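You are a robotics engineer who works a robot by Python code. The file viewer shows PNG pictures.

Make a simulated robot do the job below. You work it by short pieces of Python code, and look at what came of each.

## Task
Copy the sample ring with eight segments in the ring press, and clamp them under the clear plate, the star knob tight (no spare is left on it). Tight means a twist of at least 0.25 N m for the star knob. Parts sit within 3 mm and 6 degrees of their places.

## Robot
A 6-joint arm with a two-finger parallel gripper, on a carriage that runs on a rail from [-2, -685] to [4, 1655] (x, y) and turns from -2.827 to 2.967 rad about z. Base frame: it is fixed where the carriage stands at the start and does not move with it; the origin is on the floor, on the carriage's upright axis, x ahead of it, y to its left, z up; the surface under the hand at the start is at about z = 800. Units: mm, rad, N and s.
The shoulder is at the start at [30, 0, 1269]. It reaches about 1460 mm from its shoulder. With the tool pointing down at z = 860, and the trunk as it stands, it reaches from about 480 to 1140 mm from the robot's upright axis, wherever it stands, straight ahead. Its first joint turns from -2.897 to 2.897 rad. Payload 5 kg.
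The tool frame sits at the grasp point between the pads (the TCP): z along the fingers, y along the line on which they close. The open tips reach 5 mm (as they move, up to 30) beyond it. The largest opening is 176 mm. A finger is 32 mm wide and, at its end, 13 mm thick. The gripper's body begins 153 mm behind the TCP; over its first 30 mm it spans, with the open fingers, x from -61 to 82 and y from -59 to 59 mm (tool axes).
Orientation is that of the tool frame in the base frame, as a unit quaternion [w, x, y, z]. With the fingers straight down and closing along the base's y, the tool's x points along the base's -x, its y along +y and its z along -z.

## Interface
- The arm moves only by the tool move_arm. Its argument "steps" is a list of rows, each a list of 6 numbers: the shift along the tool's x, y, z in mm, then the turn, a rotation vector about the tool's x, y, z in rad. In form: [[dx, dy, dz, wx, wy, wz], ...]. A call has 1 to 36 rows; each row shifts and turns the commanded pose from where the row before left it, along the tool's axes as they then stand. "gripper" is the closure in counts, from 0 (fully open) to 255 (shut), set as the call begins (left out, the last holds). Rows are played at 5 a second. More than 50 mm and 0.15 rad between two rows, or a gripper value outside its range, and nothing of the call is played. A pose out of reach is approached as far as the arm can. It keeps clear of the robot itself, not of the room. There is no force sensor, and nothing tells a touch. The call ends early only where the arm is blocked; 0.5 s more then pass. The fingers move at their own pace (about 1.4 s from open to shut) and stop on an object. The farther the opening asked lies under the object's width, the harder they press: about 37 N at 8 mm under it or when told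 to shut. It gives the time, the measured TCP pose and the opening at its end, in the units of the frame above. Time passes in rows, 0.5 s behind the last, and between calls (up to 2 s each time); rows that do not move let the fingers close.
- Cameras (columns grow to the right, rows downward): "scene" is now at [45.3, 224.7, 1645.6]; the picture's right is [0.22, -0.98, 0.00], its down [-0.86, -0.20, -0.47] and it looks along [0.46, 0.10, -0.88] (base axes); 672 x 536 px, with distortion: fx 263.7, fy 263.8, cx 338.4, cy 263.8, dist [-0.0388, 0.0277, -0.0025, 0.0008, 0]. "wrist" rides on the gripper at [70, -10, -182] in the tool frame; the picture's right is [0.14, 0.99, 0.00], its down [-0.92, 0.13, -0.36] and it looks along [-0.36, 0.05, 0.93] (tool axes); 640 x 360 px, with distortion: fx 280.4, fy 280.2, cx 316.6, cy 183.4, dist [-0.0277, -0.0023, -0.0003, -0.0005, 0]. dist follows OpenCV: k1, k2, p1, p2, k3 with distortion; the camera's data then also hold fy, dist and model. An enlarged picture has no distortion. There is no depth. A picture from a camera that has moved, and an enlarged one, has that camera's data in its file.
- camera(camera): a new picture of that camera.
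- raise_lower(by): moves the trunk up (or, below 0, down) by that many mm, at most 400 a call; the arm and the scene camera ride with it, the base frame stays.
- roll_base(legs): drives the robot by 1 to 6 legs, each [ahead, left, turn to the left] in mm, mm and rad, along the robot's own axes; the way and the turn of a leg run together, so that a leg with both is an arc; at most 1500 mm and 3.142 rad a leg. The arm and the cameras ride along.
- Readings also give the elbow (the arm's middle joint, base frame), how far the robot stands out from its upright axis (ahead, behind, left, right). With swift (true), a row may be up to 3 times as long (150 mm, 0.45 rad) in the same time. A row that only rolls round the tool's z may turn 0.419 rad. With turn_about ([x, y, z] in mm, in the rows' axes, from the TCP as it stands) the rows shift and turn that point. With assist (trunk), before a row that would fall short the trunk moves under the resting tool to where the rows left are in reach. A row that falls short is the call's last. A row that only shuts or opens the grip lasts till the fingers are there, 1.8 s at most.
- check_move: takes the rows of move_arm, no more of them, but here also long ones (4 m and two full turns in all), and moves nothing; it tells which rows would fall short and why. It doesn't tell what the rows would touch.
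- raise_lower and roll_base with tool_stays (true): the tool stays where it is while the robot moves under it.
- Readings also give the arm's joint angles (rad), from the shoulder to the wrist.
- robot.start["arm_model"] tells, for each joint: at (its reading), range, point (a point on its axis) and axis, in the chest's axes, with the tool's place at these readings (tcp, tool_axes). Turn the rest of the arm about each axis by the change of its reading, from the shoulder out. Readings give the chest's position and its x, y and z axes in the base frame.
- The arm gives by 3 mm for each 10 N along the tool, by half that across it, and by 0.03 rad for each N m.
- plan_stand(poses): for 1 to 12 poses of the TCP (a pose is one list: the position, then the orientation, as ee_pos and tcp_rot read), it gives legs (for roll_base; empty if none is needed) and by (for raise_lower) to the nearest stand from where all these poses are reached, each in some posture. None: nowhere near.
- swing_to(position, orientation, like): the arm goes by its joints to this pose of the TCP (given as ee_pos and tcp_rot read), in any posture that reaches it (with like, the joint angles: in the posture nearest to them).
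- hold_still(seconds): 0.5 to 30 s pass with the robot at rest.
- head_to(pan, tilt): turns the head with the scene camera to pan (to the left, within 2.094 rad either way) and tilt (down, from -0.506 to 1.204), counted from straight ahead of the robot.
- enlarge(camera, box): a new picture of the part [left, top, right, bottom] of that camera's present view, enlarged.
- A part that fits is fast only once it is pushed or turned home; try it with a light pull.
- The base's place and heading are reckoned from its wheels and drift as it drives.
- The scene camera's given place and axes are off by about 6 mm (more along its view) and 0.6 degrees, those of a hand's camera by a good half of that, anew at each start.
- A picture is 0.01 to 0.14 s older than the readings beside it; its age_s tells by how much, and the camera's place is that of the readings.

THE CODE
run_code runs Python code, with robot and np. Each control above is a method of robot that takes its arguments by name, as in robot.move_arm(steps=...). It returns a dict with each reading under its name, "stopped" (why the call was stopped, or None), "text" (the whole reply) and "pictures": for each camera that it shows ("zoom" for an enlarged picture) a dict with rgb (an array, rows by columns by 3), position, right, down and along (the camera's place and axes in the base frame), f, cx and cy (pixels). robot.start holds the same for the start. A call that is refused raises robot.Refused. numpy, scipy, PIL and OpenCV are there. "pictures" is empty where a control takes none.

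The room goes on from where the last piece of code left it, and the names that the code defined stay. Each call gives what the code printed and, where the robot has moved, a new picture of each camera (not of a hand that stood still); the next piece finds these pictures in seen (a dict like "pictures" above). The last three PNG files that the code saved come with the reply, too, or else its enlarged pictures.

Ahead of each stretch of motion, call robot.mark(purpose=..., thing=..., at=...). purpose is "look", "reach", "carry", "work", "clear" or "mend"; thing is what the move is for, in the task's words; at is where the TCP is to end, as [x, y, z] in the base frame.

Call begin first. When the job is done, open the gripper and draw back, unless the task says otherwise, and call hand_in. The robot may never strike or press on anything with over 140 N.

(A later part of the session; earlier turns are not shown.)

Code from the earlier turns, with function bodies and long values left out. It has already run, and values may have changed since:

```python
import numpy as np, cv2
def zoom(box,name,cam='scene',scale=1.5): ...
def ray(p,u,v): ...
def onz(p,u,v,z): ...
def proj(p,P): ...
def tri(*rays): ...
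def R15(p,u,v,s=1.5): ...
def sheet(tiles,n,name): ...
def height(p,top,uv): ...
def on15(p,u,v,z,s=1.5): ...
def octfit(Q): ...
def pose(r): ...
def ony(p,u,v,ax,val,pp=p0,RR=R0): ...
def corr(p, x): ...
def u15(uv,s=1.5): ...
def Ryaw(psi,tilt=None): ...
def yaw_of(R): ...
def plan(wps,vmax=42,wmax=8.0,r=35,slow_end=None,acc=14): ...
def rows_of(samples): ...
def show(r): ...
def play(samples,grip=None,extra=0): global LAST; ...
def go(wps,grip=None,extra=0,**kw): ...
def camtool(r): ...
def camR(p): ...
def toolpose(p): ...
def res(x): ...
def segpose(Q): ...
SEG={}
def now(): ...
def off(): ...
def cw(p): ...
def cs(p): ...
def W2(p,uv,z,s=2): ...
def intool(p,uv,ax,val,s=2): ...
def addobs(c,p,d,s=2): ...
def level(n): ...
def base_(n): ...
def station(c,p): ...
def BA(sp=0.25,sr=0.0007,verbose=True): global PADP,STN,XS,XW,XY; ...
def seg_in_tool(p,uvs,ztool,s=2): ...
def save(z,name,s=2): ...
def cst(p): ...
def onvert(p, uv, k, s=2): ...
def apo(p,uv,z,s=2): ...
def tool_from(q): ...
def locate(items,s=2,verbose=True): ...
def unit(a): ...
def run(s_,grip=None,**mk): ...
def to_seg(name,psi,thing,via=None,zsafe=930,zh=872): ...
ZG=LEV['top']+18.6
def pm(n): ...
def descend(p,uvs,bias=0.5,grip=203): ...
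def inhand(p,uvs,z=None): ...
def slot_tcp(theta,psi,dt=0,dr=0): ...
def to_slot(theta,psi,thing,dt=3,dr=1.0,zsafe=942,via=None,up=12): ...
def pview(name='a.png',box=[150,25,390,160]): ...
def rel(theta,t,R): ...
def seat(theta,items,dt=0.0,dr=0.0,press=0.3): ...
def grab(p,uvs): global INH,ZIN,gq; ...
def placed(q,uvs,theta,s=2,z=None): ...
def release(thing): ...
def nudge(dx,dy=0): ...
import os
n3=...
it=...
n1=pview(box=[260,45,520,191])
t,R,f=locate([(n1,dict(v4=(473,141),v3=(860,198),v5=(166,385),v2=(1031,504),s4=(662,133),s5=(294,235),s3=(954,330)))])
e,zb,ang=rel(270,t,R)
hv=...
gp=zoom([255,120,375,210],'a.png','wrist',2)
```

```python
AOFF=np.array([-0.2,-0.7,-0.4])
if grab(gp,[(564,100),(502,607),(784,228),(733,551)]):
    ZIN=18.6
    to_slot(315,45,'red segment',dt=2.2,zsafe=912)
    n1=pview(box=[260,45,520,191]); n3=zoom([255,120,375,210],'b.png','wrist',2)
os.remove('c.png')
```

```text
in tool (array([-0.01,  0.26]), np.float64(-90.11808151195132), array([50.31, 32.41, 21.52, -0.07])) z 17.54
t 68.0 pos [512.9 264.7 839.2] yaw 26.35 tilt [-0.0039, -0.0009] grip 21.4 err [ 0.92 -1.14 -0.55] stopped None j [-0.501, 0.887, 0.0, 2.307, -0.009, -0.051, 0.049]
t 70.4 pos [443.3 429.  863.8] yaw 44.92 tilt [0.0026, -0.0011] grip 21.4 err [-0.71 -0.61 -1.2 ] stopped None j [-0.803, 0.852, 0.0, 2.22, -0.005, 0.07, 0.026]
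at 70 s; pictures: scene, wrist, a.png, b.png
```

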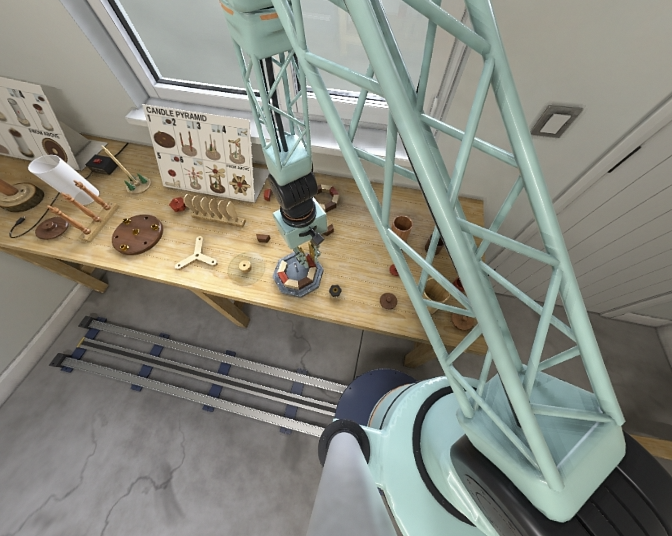

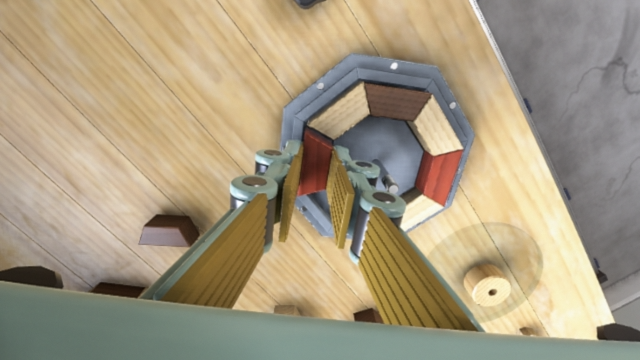

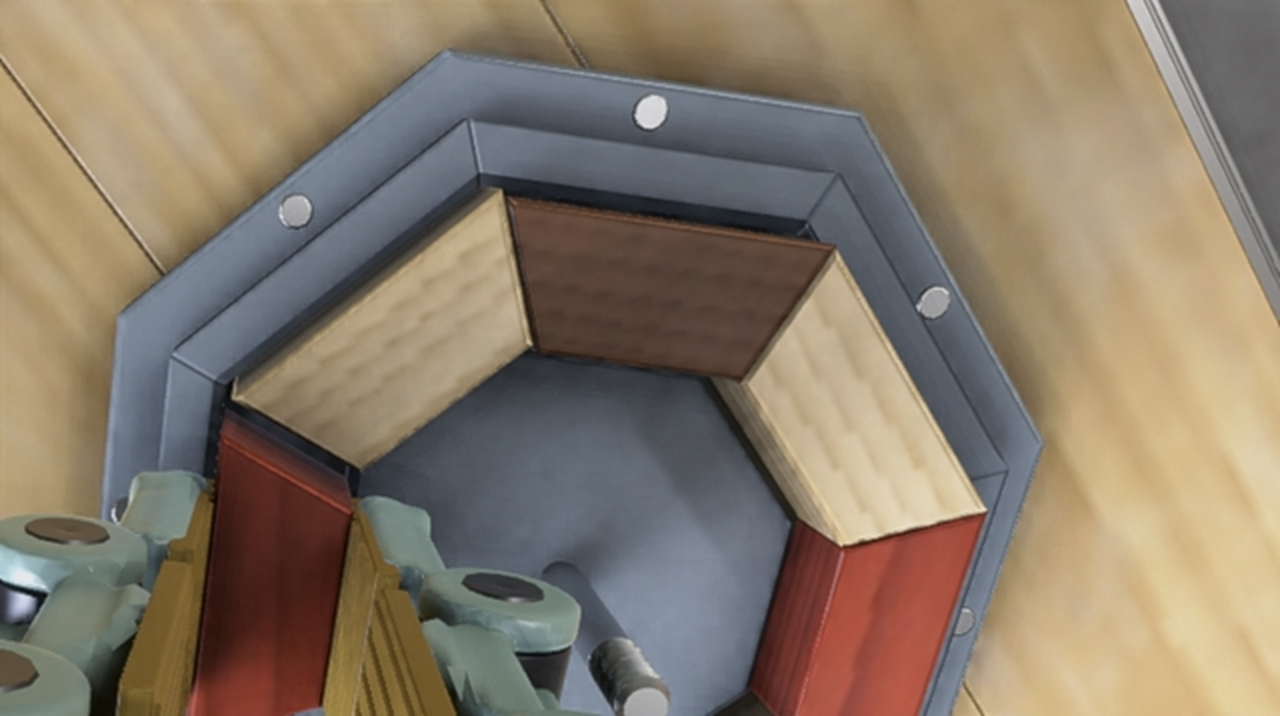

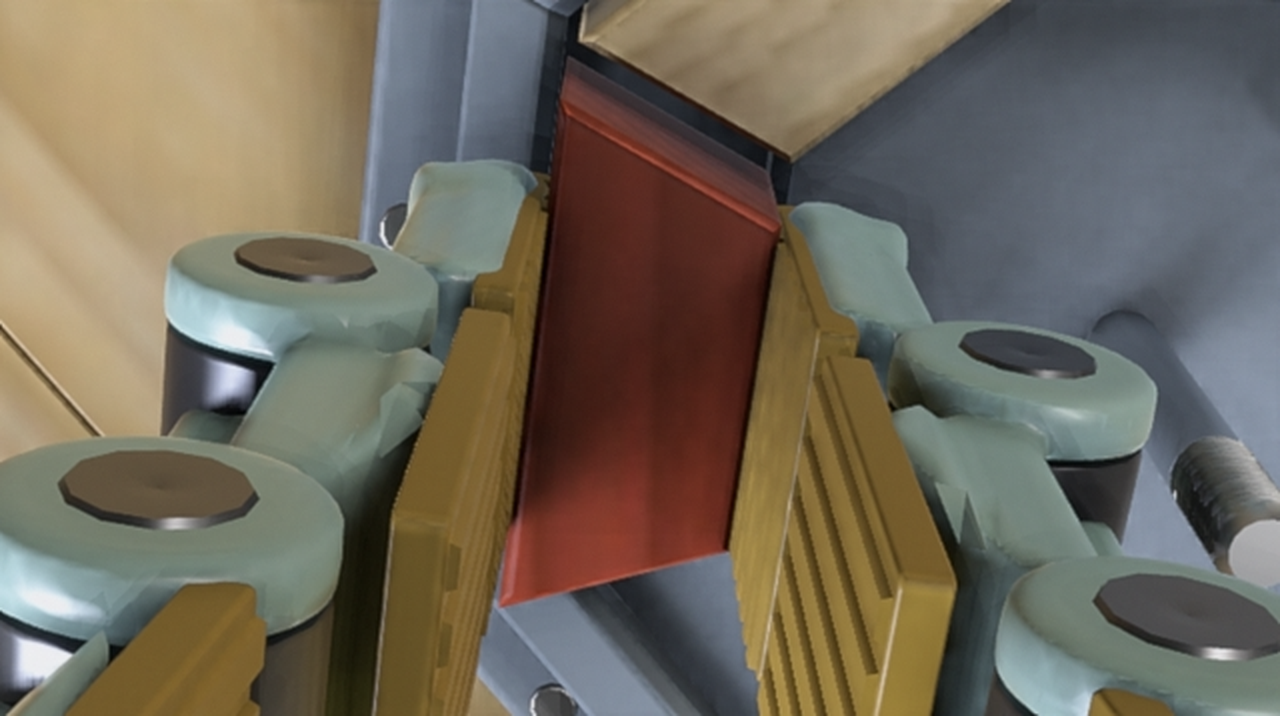

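```python
INH,ZIN=inhand(n3,[(560,100),(498,607),(780,230),(728,551)],18.4)
it=[(n1,dict(v5=(469,118),v4=(837,173),v6=(172,354),v3=(1007,471),s5=(651,112),s6=(295,211),s4=(933,301),stud=(644,704)))]
t,R,f=locate(it)
placed(f(n1),[(502,190),(233,400),(533,346),(360,471)],270); placed(f(n1),[(508,197),(836,247),(535,350),(741,381)],225)
seat(315,it,dt=-0.1,dr=0.4)
n1=pview(box=[260,45,520,191])
```

```text
in tool (array([-0.39, -0.1 ]), np.float64(-90.01456849027635), array([50.53, 32.38, 21.58, -0.13])) z 18.4
corr [0.16 0.8  0.38] [-0.03 -0.01  0.11] rms px 0.63 tool [443.26 429.79 863.75] yaw 44.96 minus cmd [-0.75  0.17 -1.25]
slot 270 radial -0.24 tangential -0.92 angle 0.01 [50.84 32.81 21.5   0.22]
slot 225 radial -0.56 tangential -1.10 angle -0.37 [50.51 32.92 21.37  0.1 ]
corr [0.16 0.8  0.38] [-0.03 -0.01  0.11] rms px 0.63 tool [443.26 429.79 863.75] yaw 44.96 minus cmd [-0.75  0.17 -1.25]
radial 0.08 tangential 2.79 bottom 822.65 angle -0.03
[442.2  427.34 853.34  45.02]
t 71.5 pos [441.8 427.4 852.3] yaw 44.92 tilt [0.0011, 0.0026] grip 21.4 err [-0.4   0.06 -1.04] stopped None j [-0.801, 0.869, 0.0, 2.224, 0.021, 0.047, -0.002]
at 72 s; pictures: scene, wrist, a.png
```

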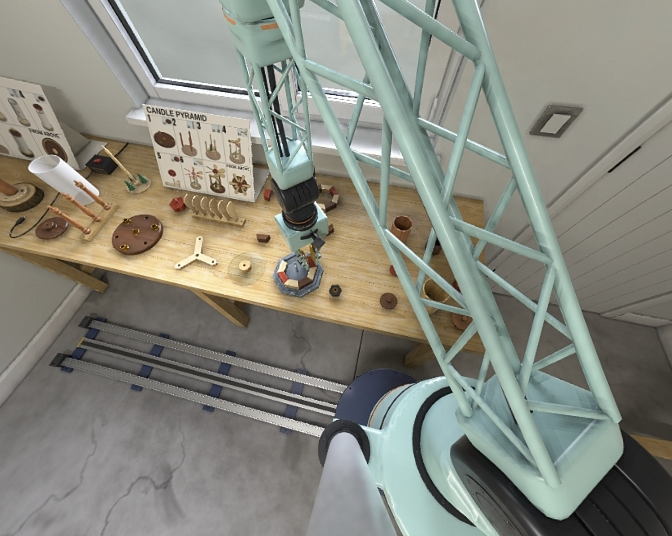

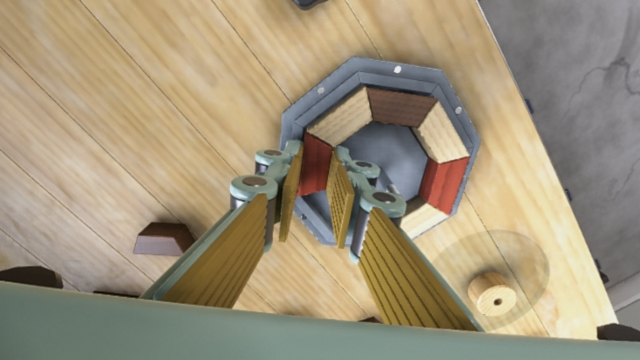

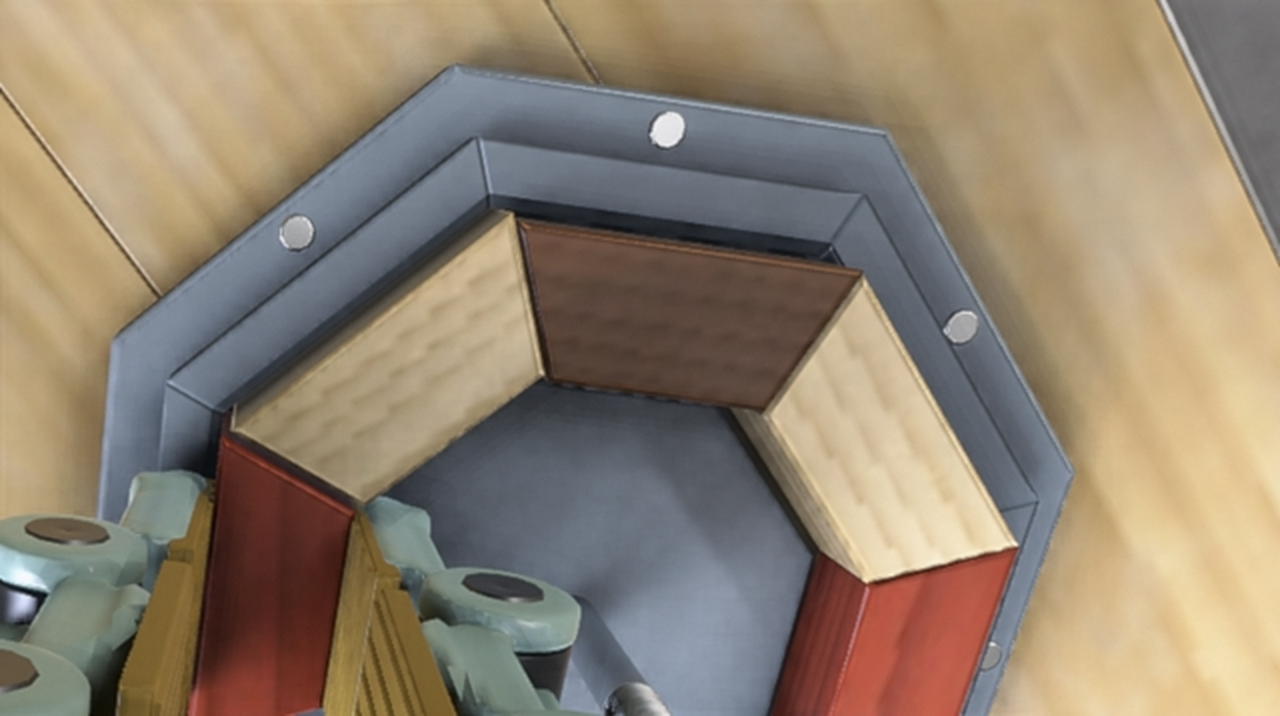

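```python
t,R,f=locate([(n1,dict(v5=(478,136),v4=(864,194),v6=(165,383),v3=(1038,503),s5=(667,130),s6=(296,232),s4=(961,326)))]); e,zb,ang=rel(315,t,R)
if zb<812.4:
    release('red segment')
    to_seg('L2',SEG['L2'][1]+90,'light segment',zsafe=922)
    hv=zoom([255,100,375,190],'a.png','wrist',2)
```

```text
corr [-0.33  0.   -0.61] [ 0.   -0.01  0.12] rms px 0.48 tool [441.39 427.58 851.86] yaw 44.94 minus cmd [-0.81  0.23 -1.48]
radial 0.28 tangential -0.09 bottom 810.77 angle -0.04
t 72.3 pos [441.7 425.4 851.9] yaw 44.92 tilt [0.0037, 0.0015] grip 28.1 err [-0.5  -1.94 -1.44] stopped None j [-0.801, 0.869, 0.0, 2.227, 0.014, 0.042, 0.005]
t 74.8 pos [586.5 571.7 871.9] yaw 74.79 tilt [-0.0028, 0.0004] grip 27.6 err [-0.37 -1.66 -0.1 ] stopped None j [-0.798, 0.951, 0.0, 1.744, 0.0, 0.447, -0.51]
at 75 s; pictures: scene, wrist, a.png
```

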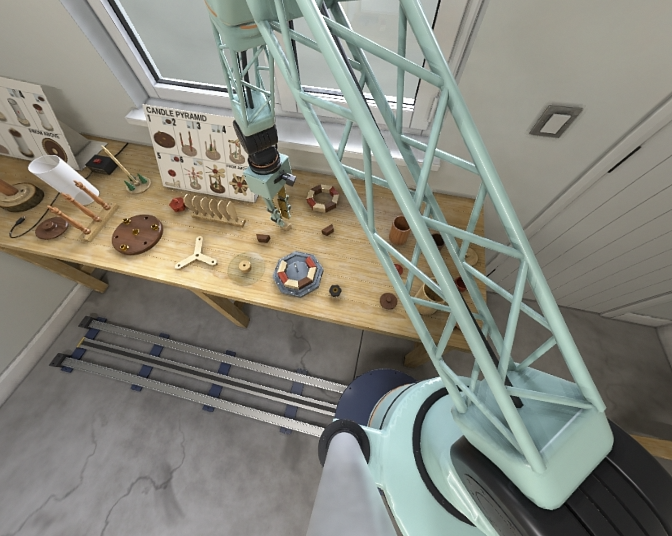

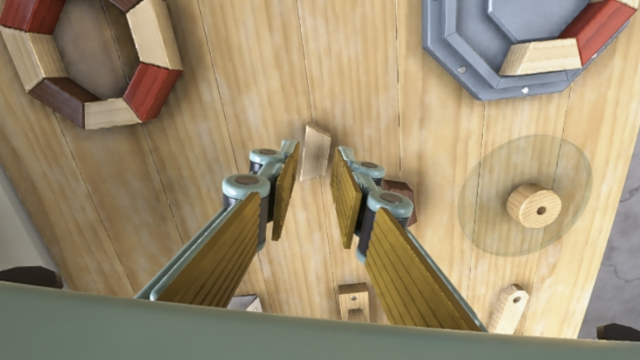

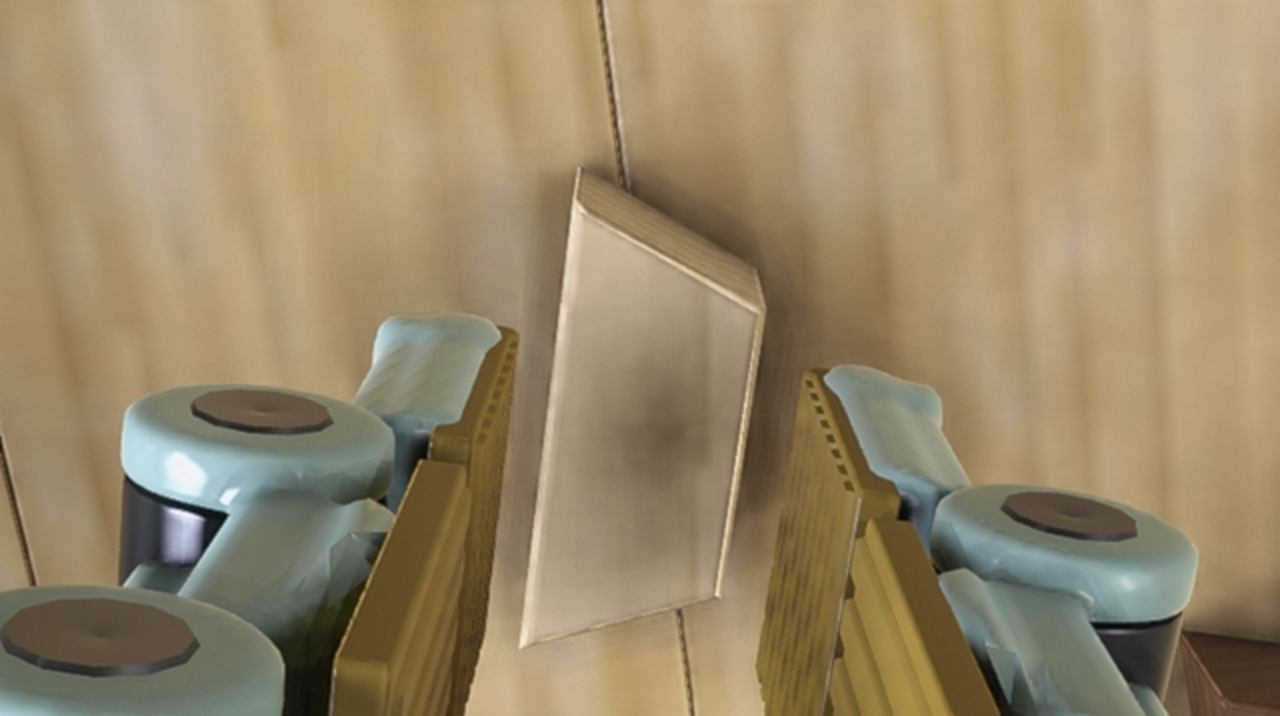

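```python
hub6=zoom([478,175,588,237],None,'wrist',2)
descend(hv,[(573,198),(518,649),(766,310),(721,598)],bias=0.0)
gp=zoom([255,120,375,210],'a.png','wrist',2)
```

```text
seg [585.56 571.58] -15.1219344281111 [50.39 32.5  21.59  0.04] move [-0.28 -0.22] 0.08504415319058012
t 76.2 pos [587.4 572.6 836.9] yaw 74.79 tilt [-0.0028, 0.0004] grip 35.6 err [ 0.81 -0.53 -2.85] stopped None j [-0.798, 0.995, 0.0, 1.737, 0.0, 0.41, -0.51]
at 76 s; pictures: scene, wrist, a.png
```

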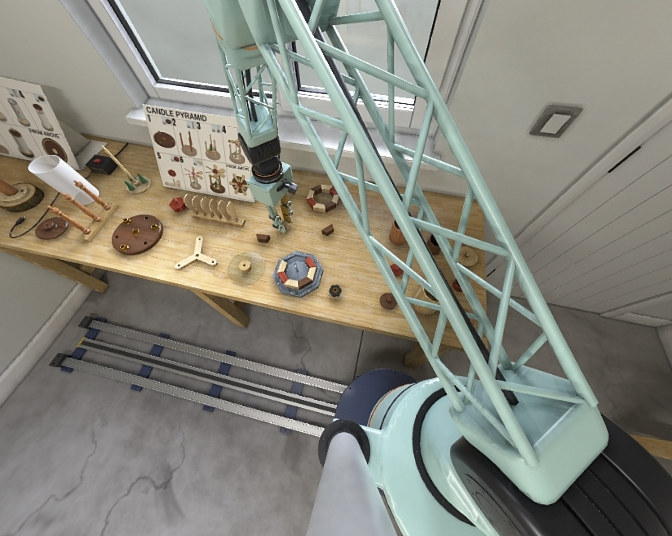

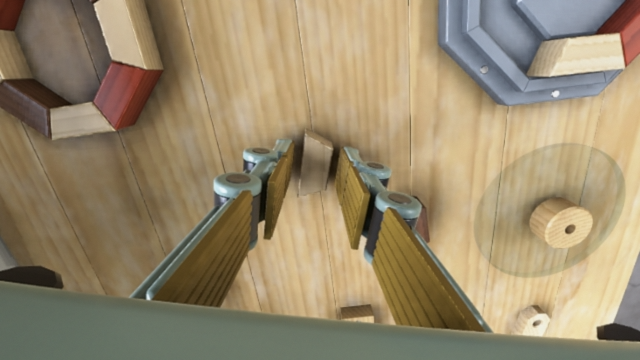

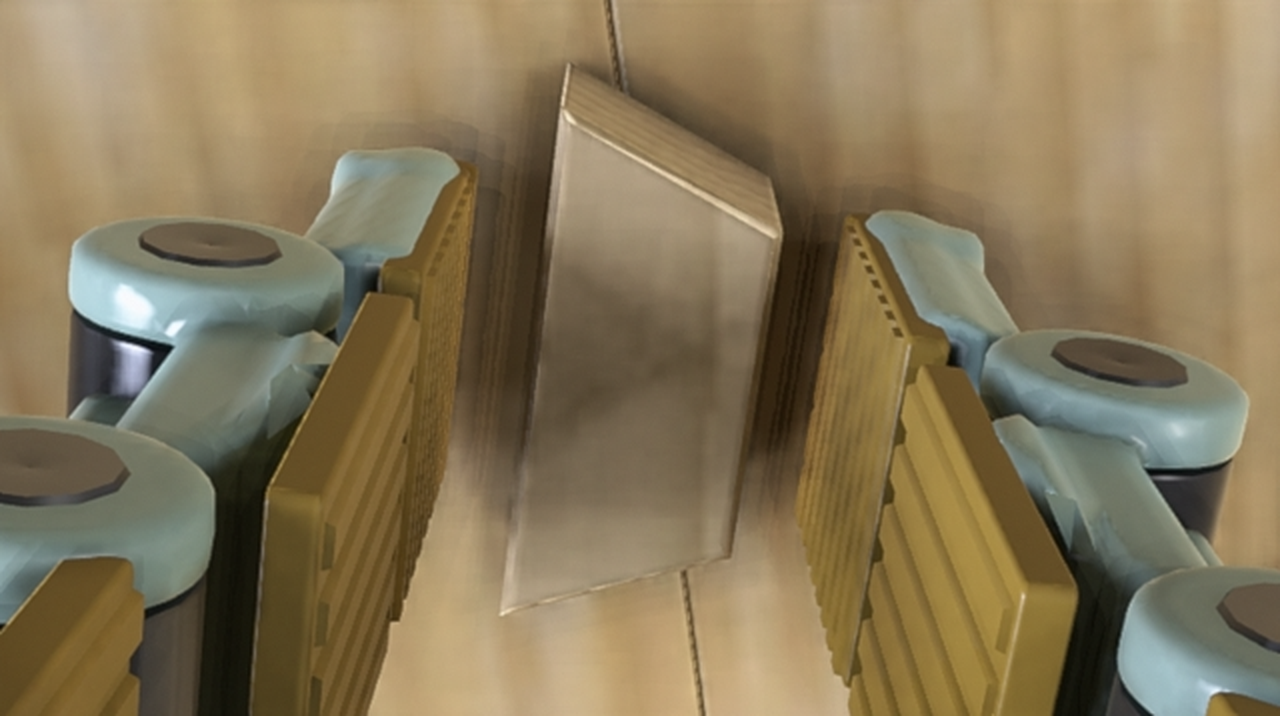

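```python
r_,z=inhand(gp,[(561,107),(499,616),(782,237),(731,557)])
nudge(r_[0][0]-0.1,0)
gp=zoom([255,120,375,210],'a.png','wrist',2)
```

```text
in tool (array([-0.48,  0.08]), np.float64(-90.09683018974665), array([50.4 , 32.04, 21.53,  0.02])) z 16.56
t 76.6 pos [586.7 572.9 838.1] yaw 74.79 tilt [-0.0028, 0.0004] grip 35.6 err [-0.04 -0.8  -1.65] stopped None j [-0.799, 0.995, 0.0, 1.735, 0.0, 0.412, -0.508]
at 77 s; pictures: scene, wrist, a.png
```

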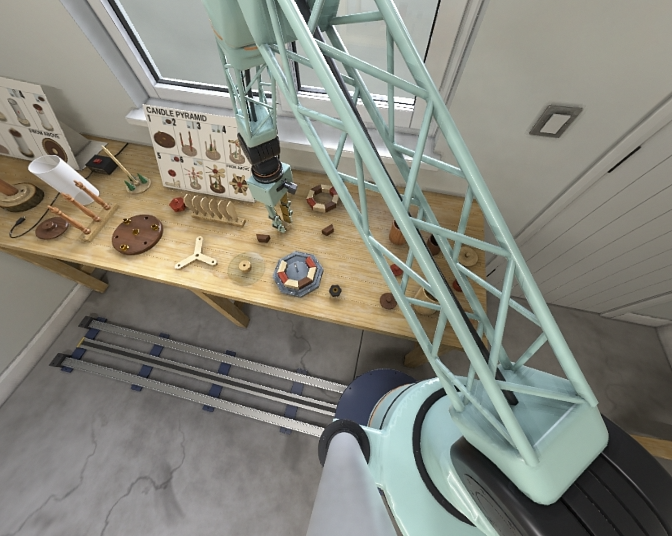

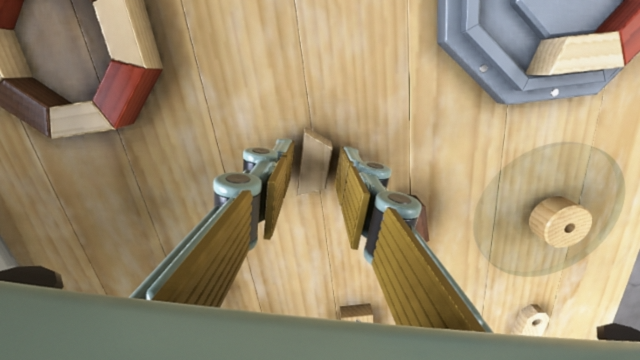

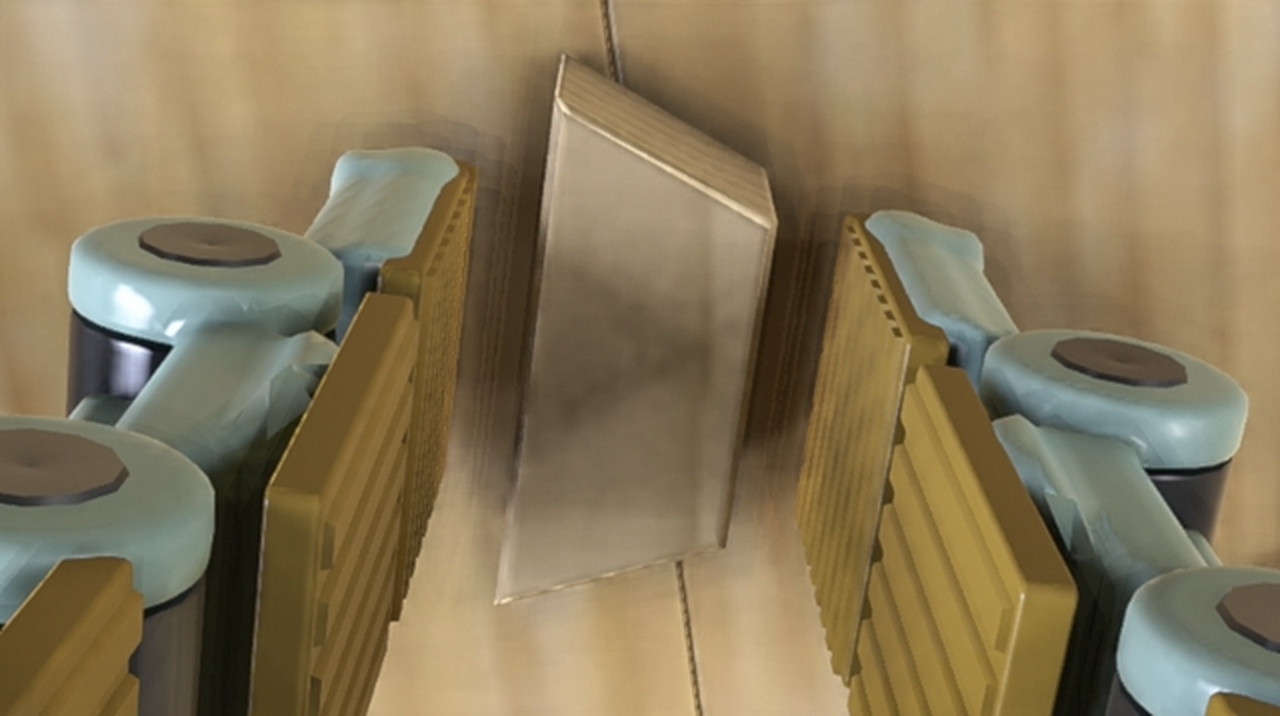

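```python
if grab(gp,[(555,96),(495,605),(777,225),(725,548)]):
    ZIN=17.9
    to_slot(360,90,'light segment',dt=2.2,zsafe=912)
    n1=pview(box=[260,45,520,191]); n3=zoom([255,120,375,210],'b.png','wrist',2)
os.remove('c.png')
```

```text
in tool (array([ 0.18, -0.51]), np.float64(-90.15880452440565), array([50.44, 32.4 , 21.55, -0.07])) z 17.56
t 77.5 pos [586.7 572.9 838. ] yaw 74.79 tilt [-0.0028, 0.0004] grip 21.6 err [-0.04 -0.8  -1.75] stopped None j [-0.799, 0.995, 0.0, 1.735, 0.0, 0.412, -0.508]
t 80.0 pos [458.4 465.3 864.5] yaw 89.84 tilt [0.0, 0.0] grip 21.6 err [ 0.68 -1.98  0.2 ] stopped None j [-0.827, 0.864, 0.0, 2.14, 0.002, 0.138, -0.745]
at 80 s; pictures: scene, wrist, a.png, b.png
```

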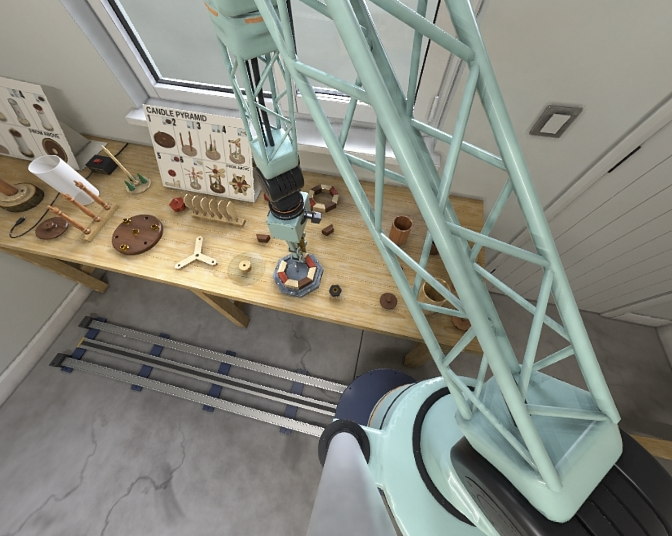

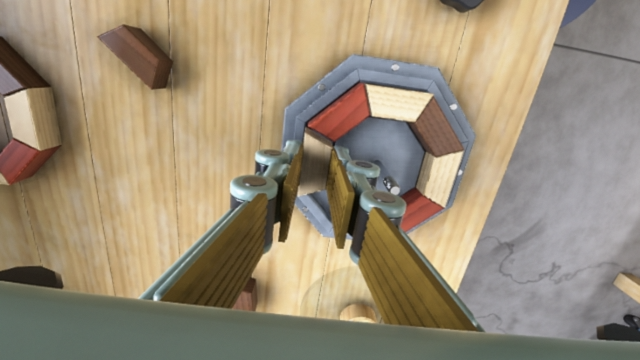

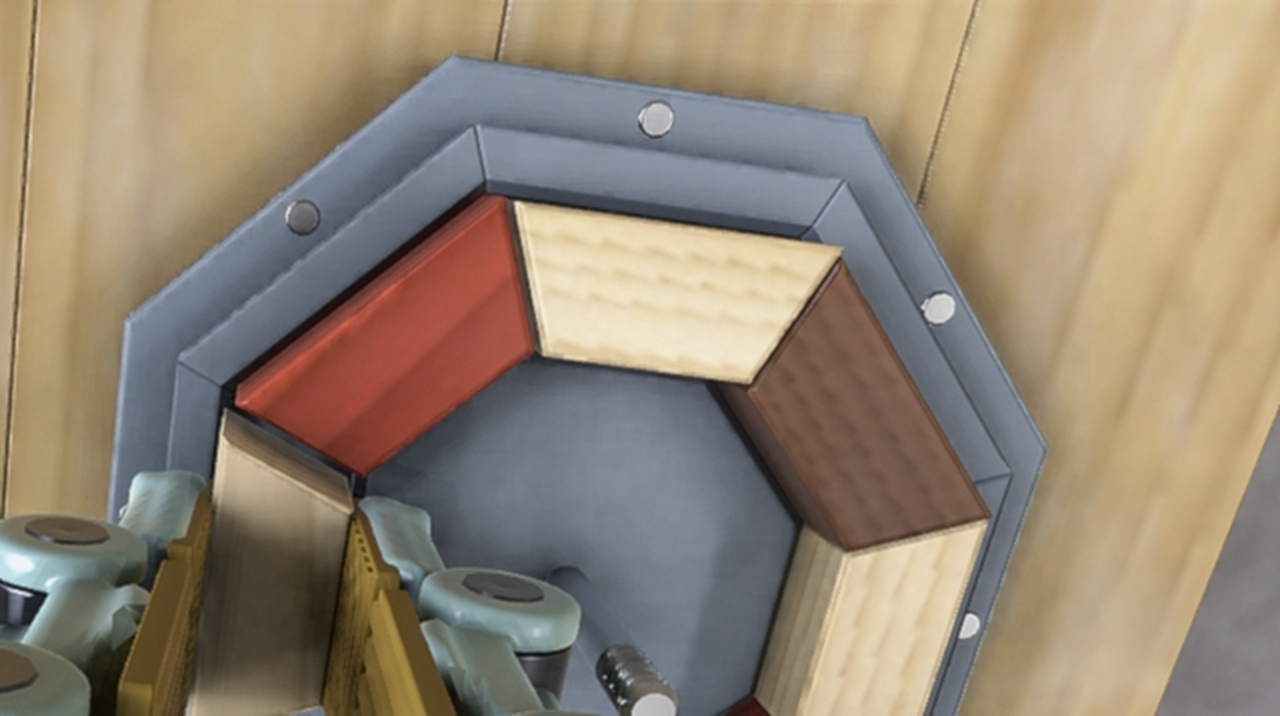

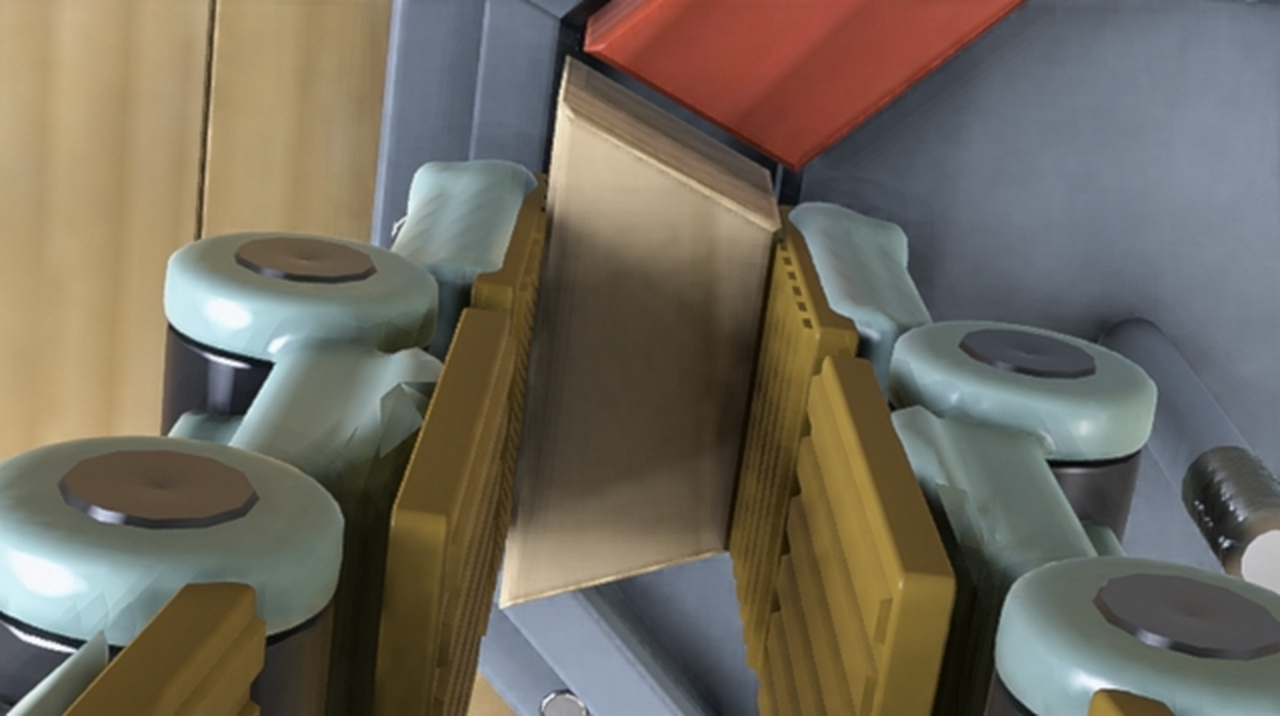

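```python
INH,ZIN=inhand(n3,[(559,100),(497,608),(780,231),(728,551)],17.9)
it=[(n1,dict(v6=(475,124),v5=(844,179),v7=(177,360),v4=(1012,476),s6=(656,118),s7=(302,217),s5=(939,307),stud=(653,711)))]
t,R,f=locate(it)
placed(f(n1),[(506,197),(236,405),(535,353),(363,477)],315); placed(f(n1),[(512,201),(844,248),(542,357),(751,384)],270)
seat(360,it,dt=-0.5,dr=0.3)
n1=pview(box=[260,45,520,191])
```

```text
in tool (array([-0.28, -0.16]), np.float64(-90.0097795454371), array([50.51, 32.21, 21.62, -0.11])) z 17.9
corr [0.28 0.63 0.14] [-0.01 -0.02  0.09] rms px 0.51 tool [457.69 465.9  863.26] yaw 89.95 minus cmd [-0.03 -1.38 -1.03]
slot 315 radial 0.10 tangential -0.48 angle -0.24 [50.77 32.59 21.5   0.13]
slot 270 radial -0.20 tangential -1.10 angle 0.34 [50.98 33.25 21.68 -0.13]
corr [0.28 0.63 0.14] [-0.01 -0.02  0.09] rms px 0.51 tool [457.69 465.9  863.26] yaw 89.95 minus cmd [-0.03 -1.38 -1.03]
radial 1.28 tangential 1.93 bottom 822.67 angle -0.04
[456.74 464.85 852.63  90.03]
t 81.1 pos [457.5 463.7 852.1] yaw 89.84 tilt [0.0, 0.0028] grip 21.6 err [ 0.76 -1.15 -0.53] stopped None j [-0.826, 0.881, 0.0, 2.142, 0.01, 0.117, -0.752]
at 81 s; pictures: scene, wrist, a.png
```

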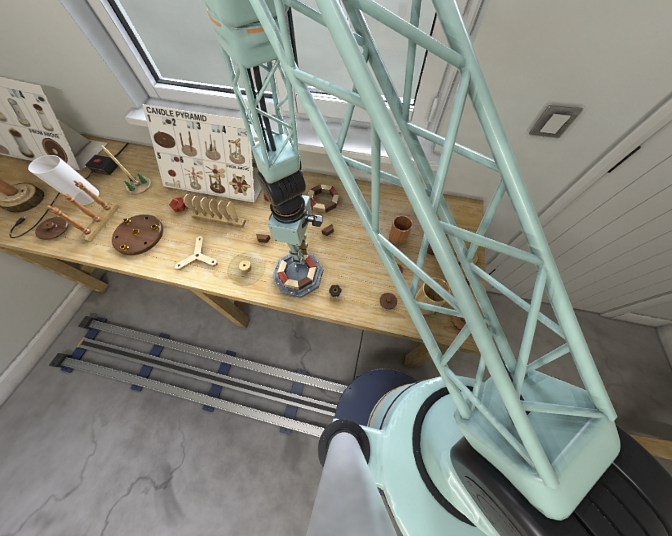

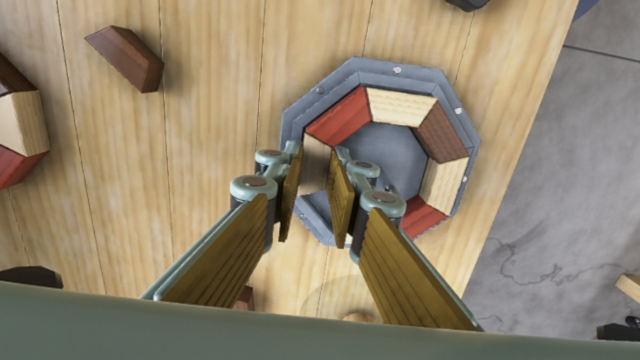

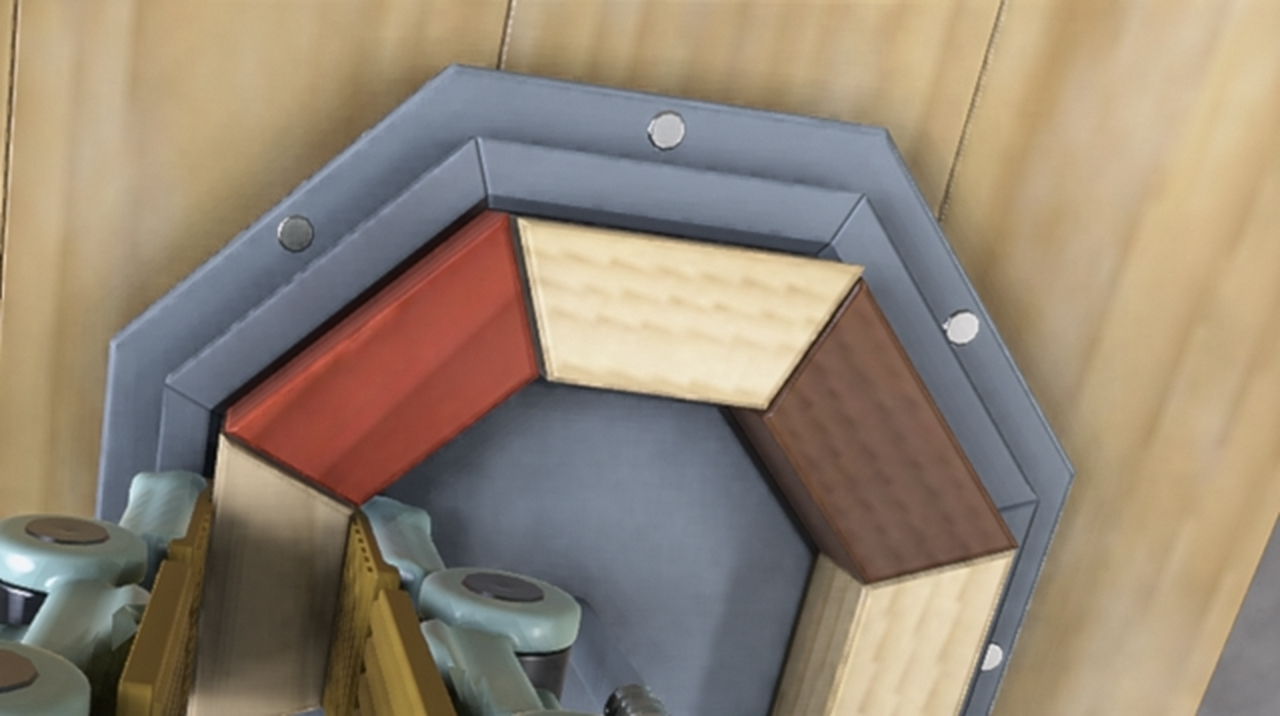

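```python
t,R,f=locate([(n1,dict(v6=(477,136),v5=(865,194),v7=(164,383),v4=(1038,502),s6=(666,130),s7=(295,233),s5=(962,327)))]); e,zb,ang=rel(360,t,R)
if zb<812.4:
    release('light segment')
    to_seg('D3',SEG['D3'][1]+90,'dark segment',zsafe=922)
    hv=zoom([255,100,375,190],'a.png','wrist',2)
```

```text
corr [ 1.04  0.57 -0.49] [ 0.01 -0.    0.09] rms px 0.27 tool [456.59 463.64 851.57] yaw 89.91 minus cmd [-0.15 -1.2  -1.06]
radial 0.20 tangential -0.25 bottom 810.98 angle -0.08
t 81.9 pos [457.  463.6 852. ] yaw 89.84 tilt [0.0014, 0.0014] grip 27.4 err [ 0.26 -1.25 -0.63] stopped None j [-0.826, 0.881, 0.0, 2.143, 0.003, 0.115, -0.745]
t 84.5 pos [602.2 402.6 870.5] yaw 139.65 tilt [-0.0038, 0.0014] grip 27.4 err [ 0.27 -1.07 -1.5 ] stopped None j [-0.613, 0.887, 0.0, 1.984, 0.01, 0.276, -1.838]
at 85 s; pictures: scene, wrist, a.png
```

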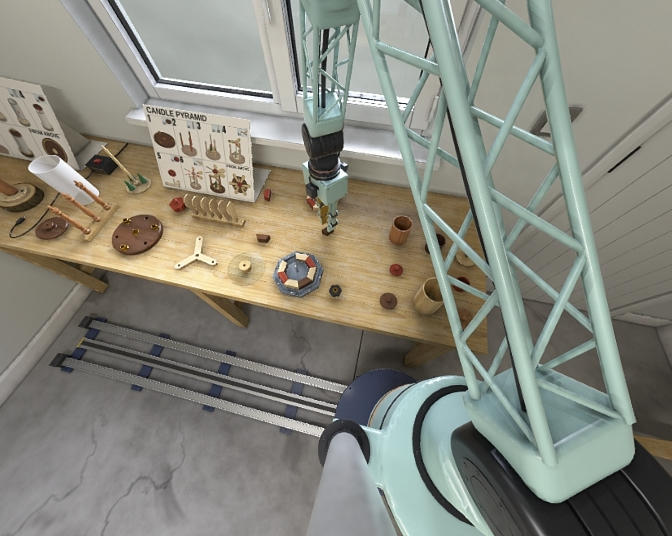

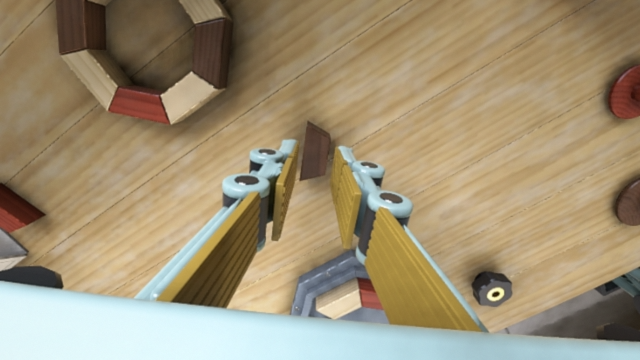

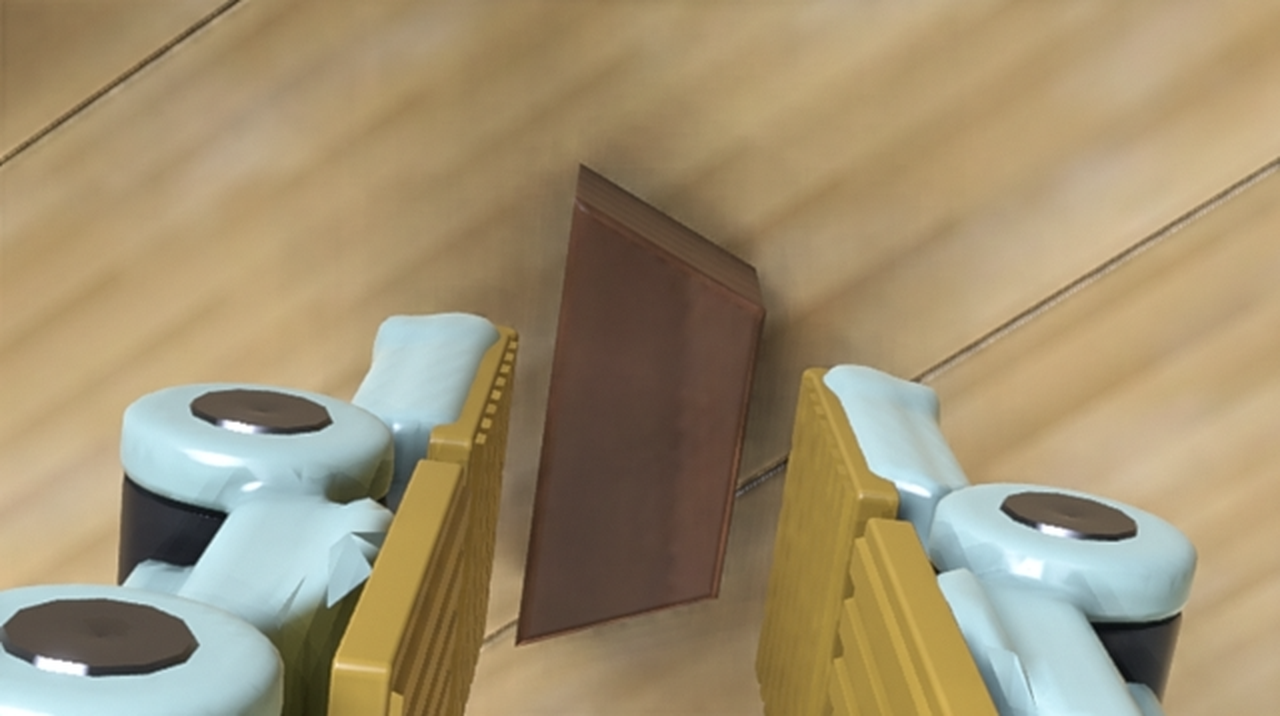

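```python
ZG0=ZG; ZG=ZG0+1.5
descend(hv,[(575,198),(515,646),(766,311),(719,597)],bias=0.0)
gp=zoom([255,120,375,210],'a.png','wrist',2)
```

```text
seg [602.58 402.63] 49.17870052792253 [50.19 32.37 21.58  0.07] move [-0.1  -0.26] -0.5051386837489247
t 85.7 pos [602.7 401.3 841.6] yaw 139.29 tilt [-0.0044, -0.0005] grip 35.4 err [ 0.86 -2.11  0.35] stopped None j [-0.611, 0.93, 0.0, 1.977, 0.012, 0.237, -1.831]
at 86 s; pictures: scene, wrist, a.png
```

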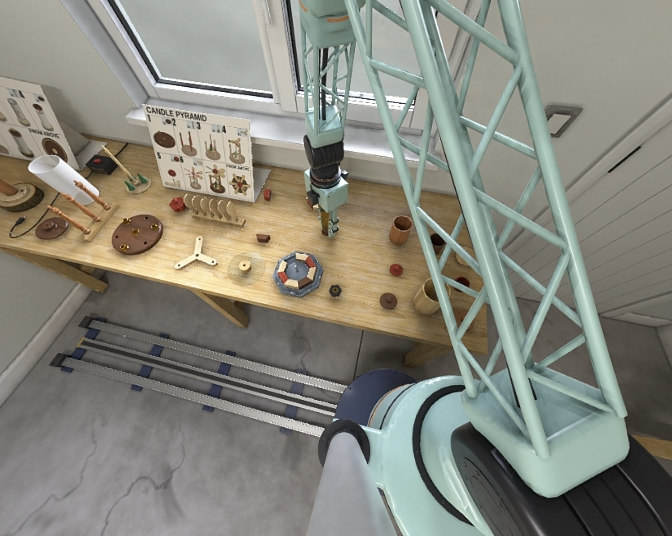

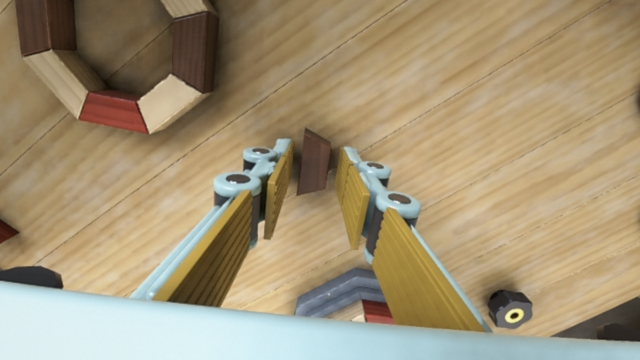

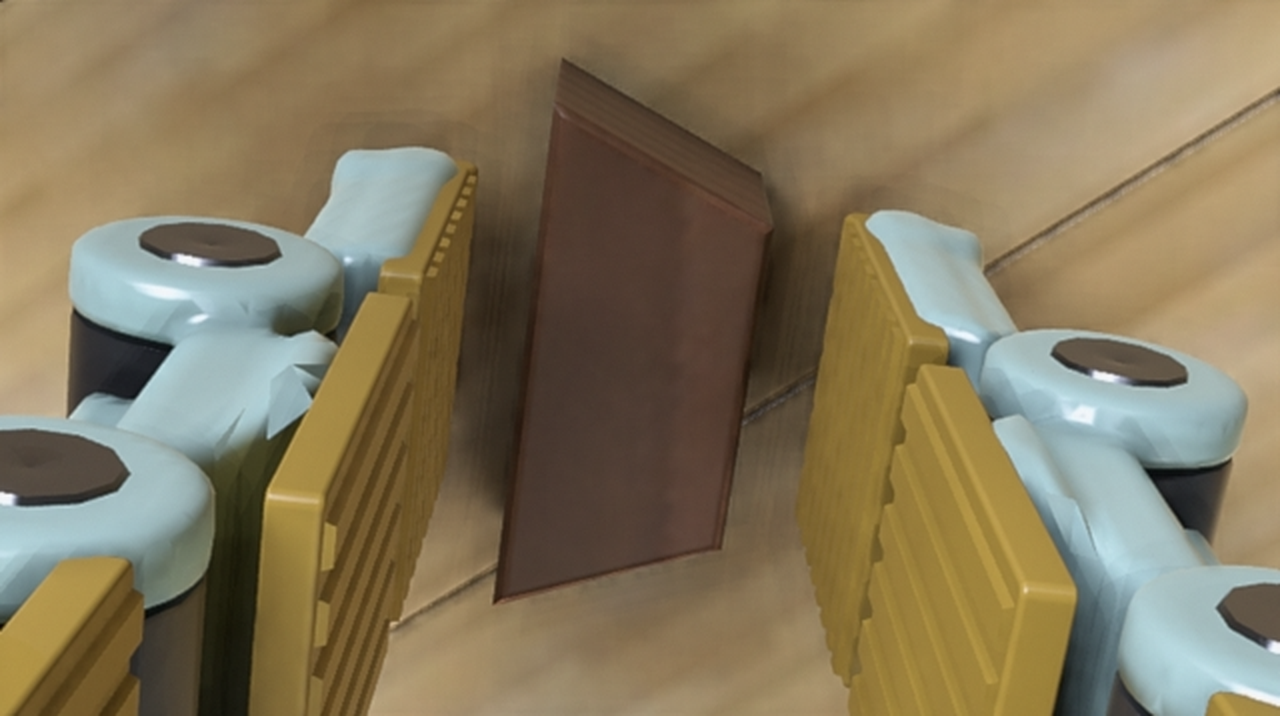

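```python
r_,z=inhand(gp,[(553,103),(493,604),(773,228),(721,549)],20.0)
if r_[0][0]<-0.45: nudge(r_[0][0]-0.1,0)
gp=zoom([255,120,375,210],'a.png','wrist',2)
```

```text
in tool (array([-0.88, -0.66]), np.float64(-90.0507703906611), array([50.32, 32.62, 21.62,  0.02])) z 20.0
t 86.2 pos [601.8 402.8 839.9] yaw 139.29 tilt [-0.0019, 0.0007] grip 35.4 err [ 0.7  -1.25 -1.35] stopped None j [-0.613, 0.93, 0.0, 1.979, 0.01, 0.234, -1.827]
at 86 s; pictures: scene, wrist, a.png
```

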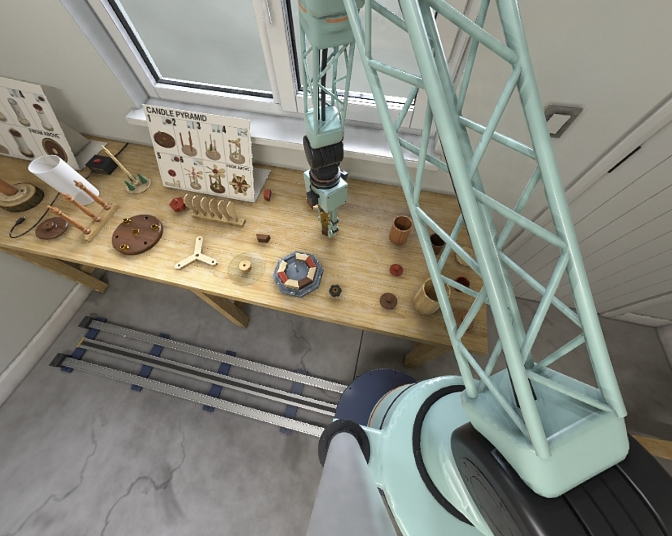

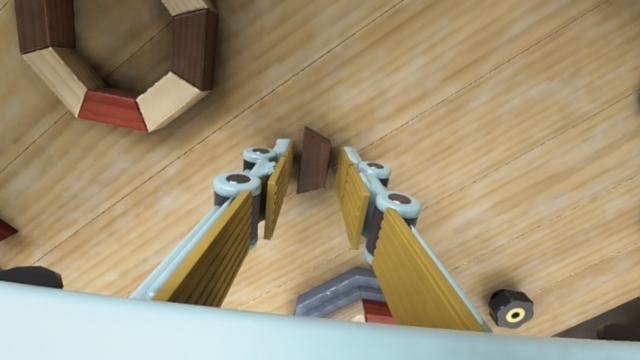

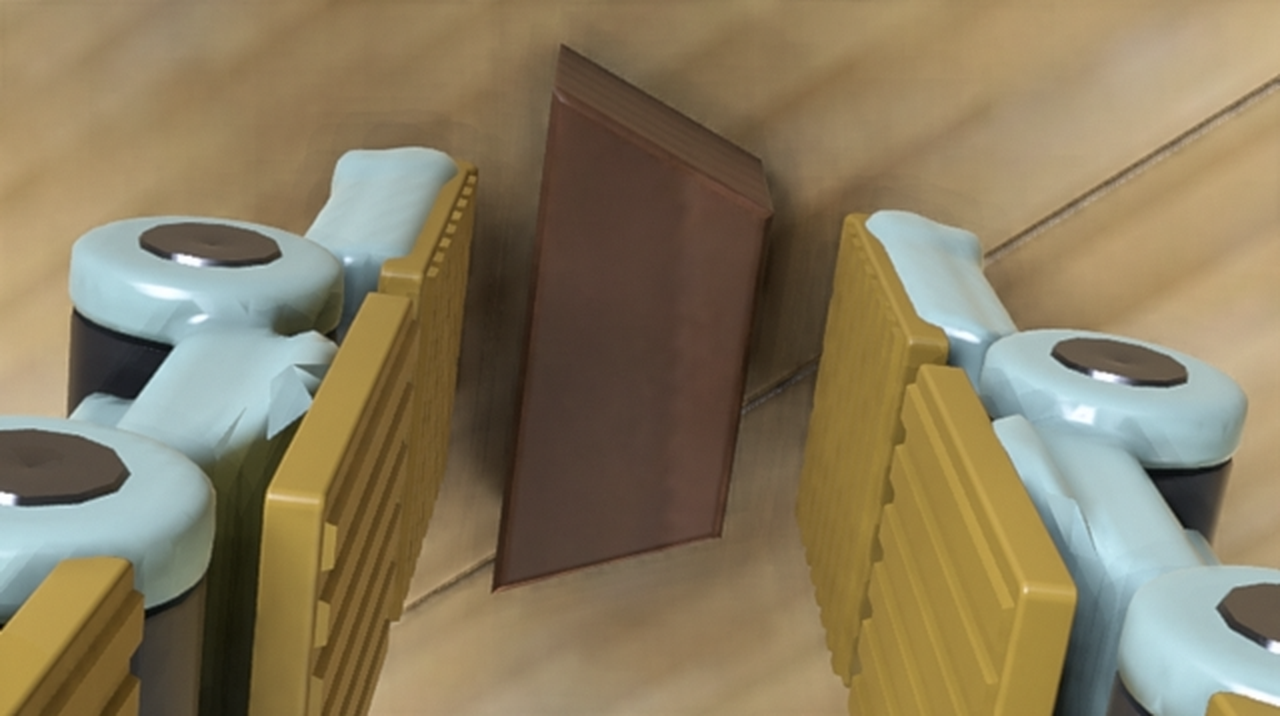

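```python
if grab(gp,[(552,89),(492,591),(773,215),(721,537)]):
    ZIN=20.0
    to_slot(405,135,'dark segment',dt=0,dr=6,zsafe=915,up=14.5)
    n1=pview(box=[260,45,520,191]); n3=zoom([255,120,375,210],'b.png','wrist',2); n4=zoom([275,245,315,277],'c.png','scene',1.5)
```

```text
in tool (array([ 0.86, -0.93]), np.float64(-90.04548272123488), array([49.83, 32.35, 21.53, -0.06])) z 18.57
t 86.9 pos [601.5 401.7 840.9] yaw 139.29 tilt [-0.0019, 0.0007] grip 21.6 err [ 0.4  -2.35 -0.35] stopped None j [-0.613, 0.93, 0.0, 1.979, 0.01, 0.236, -1.827]
t 89.3 pos [446.8 505.8 868.2] yaw 134.97 tilt [0.0008, 0.0018] grip 21.6 err [ 1.41 -0.08 -0.7 ] stopped None j [-0.881, 0.866, 0.0, 2.093, -0.003, 0.182, -1.471]
at 89 s; pictures: scene, wrist, a.png, b.png, c.png
```

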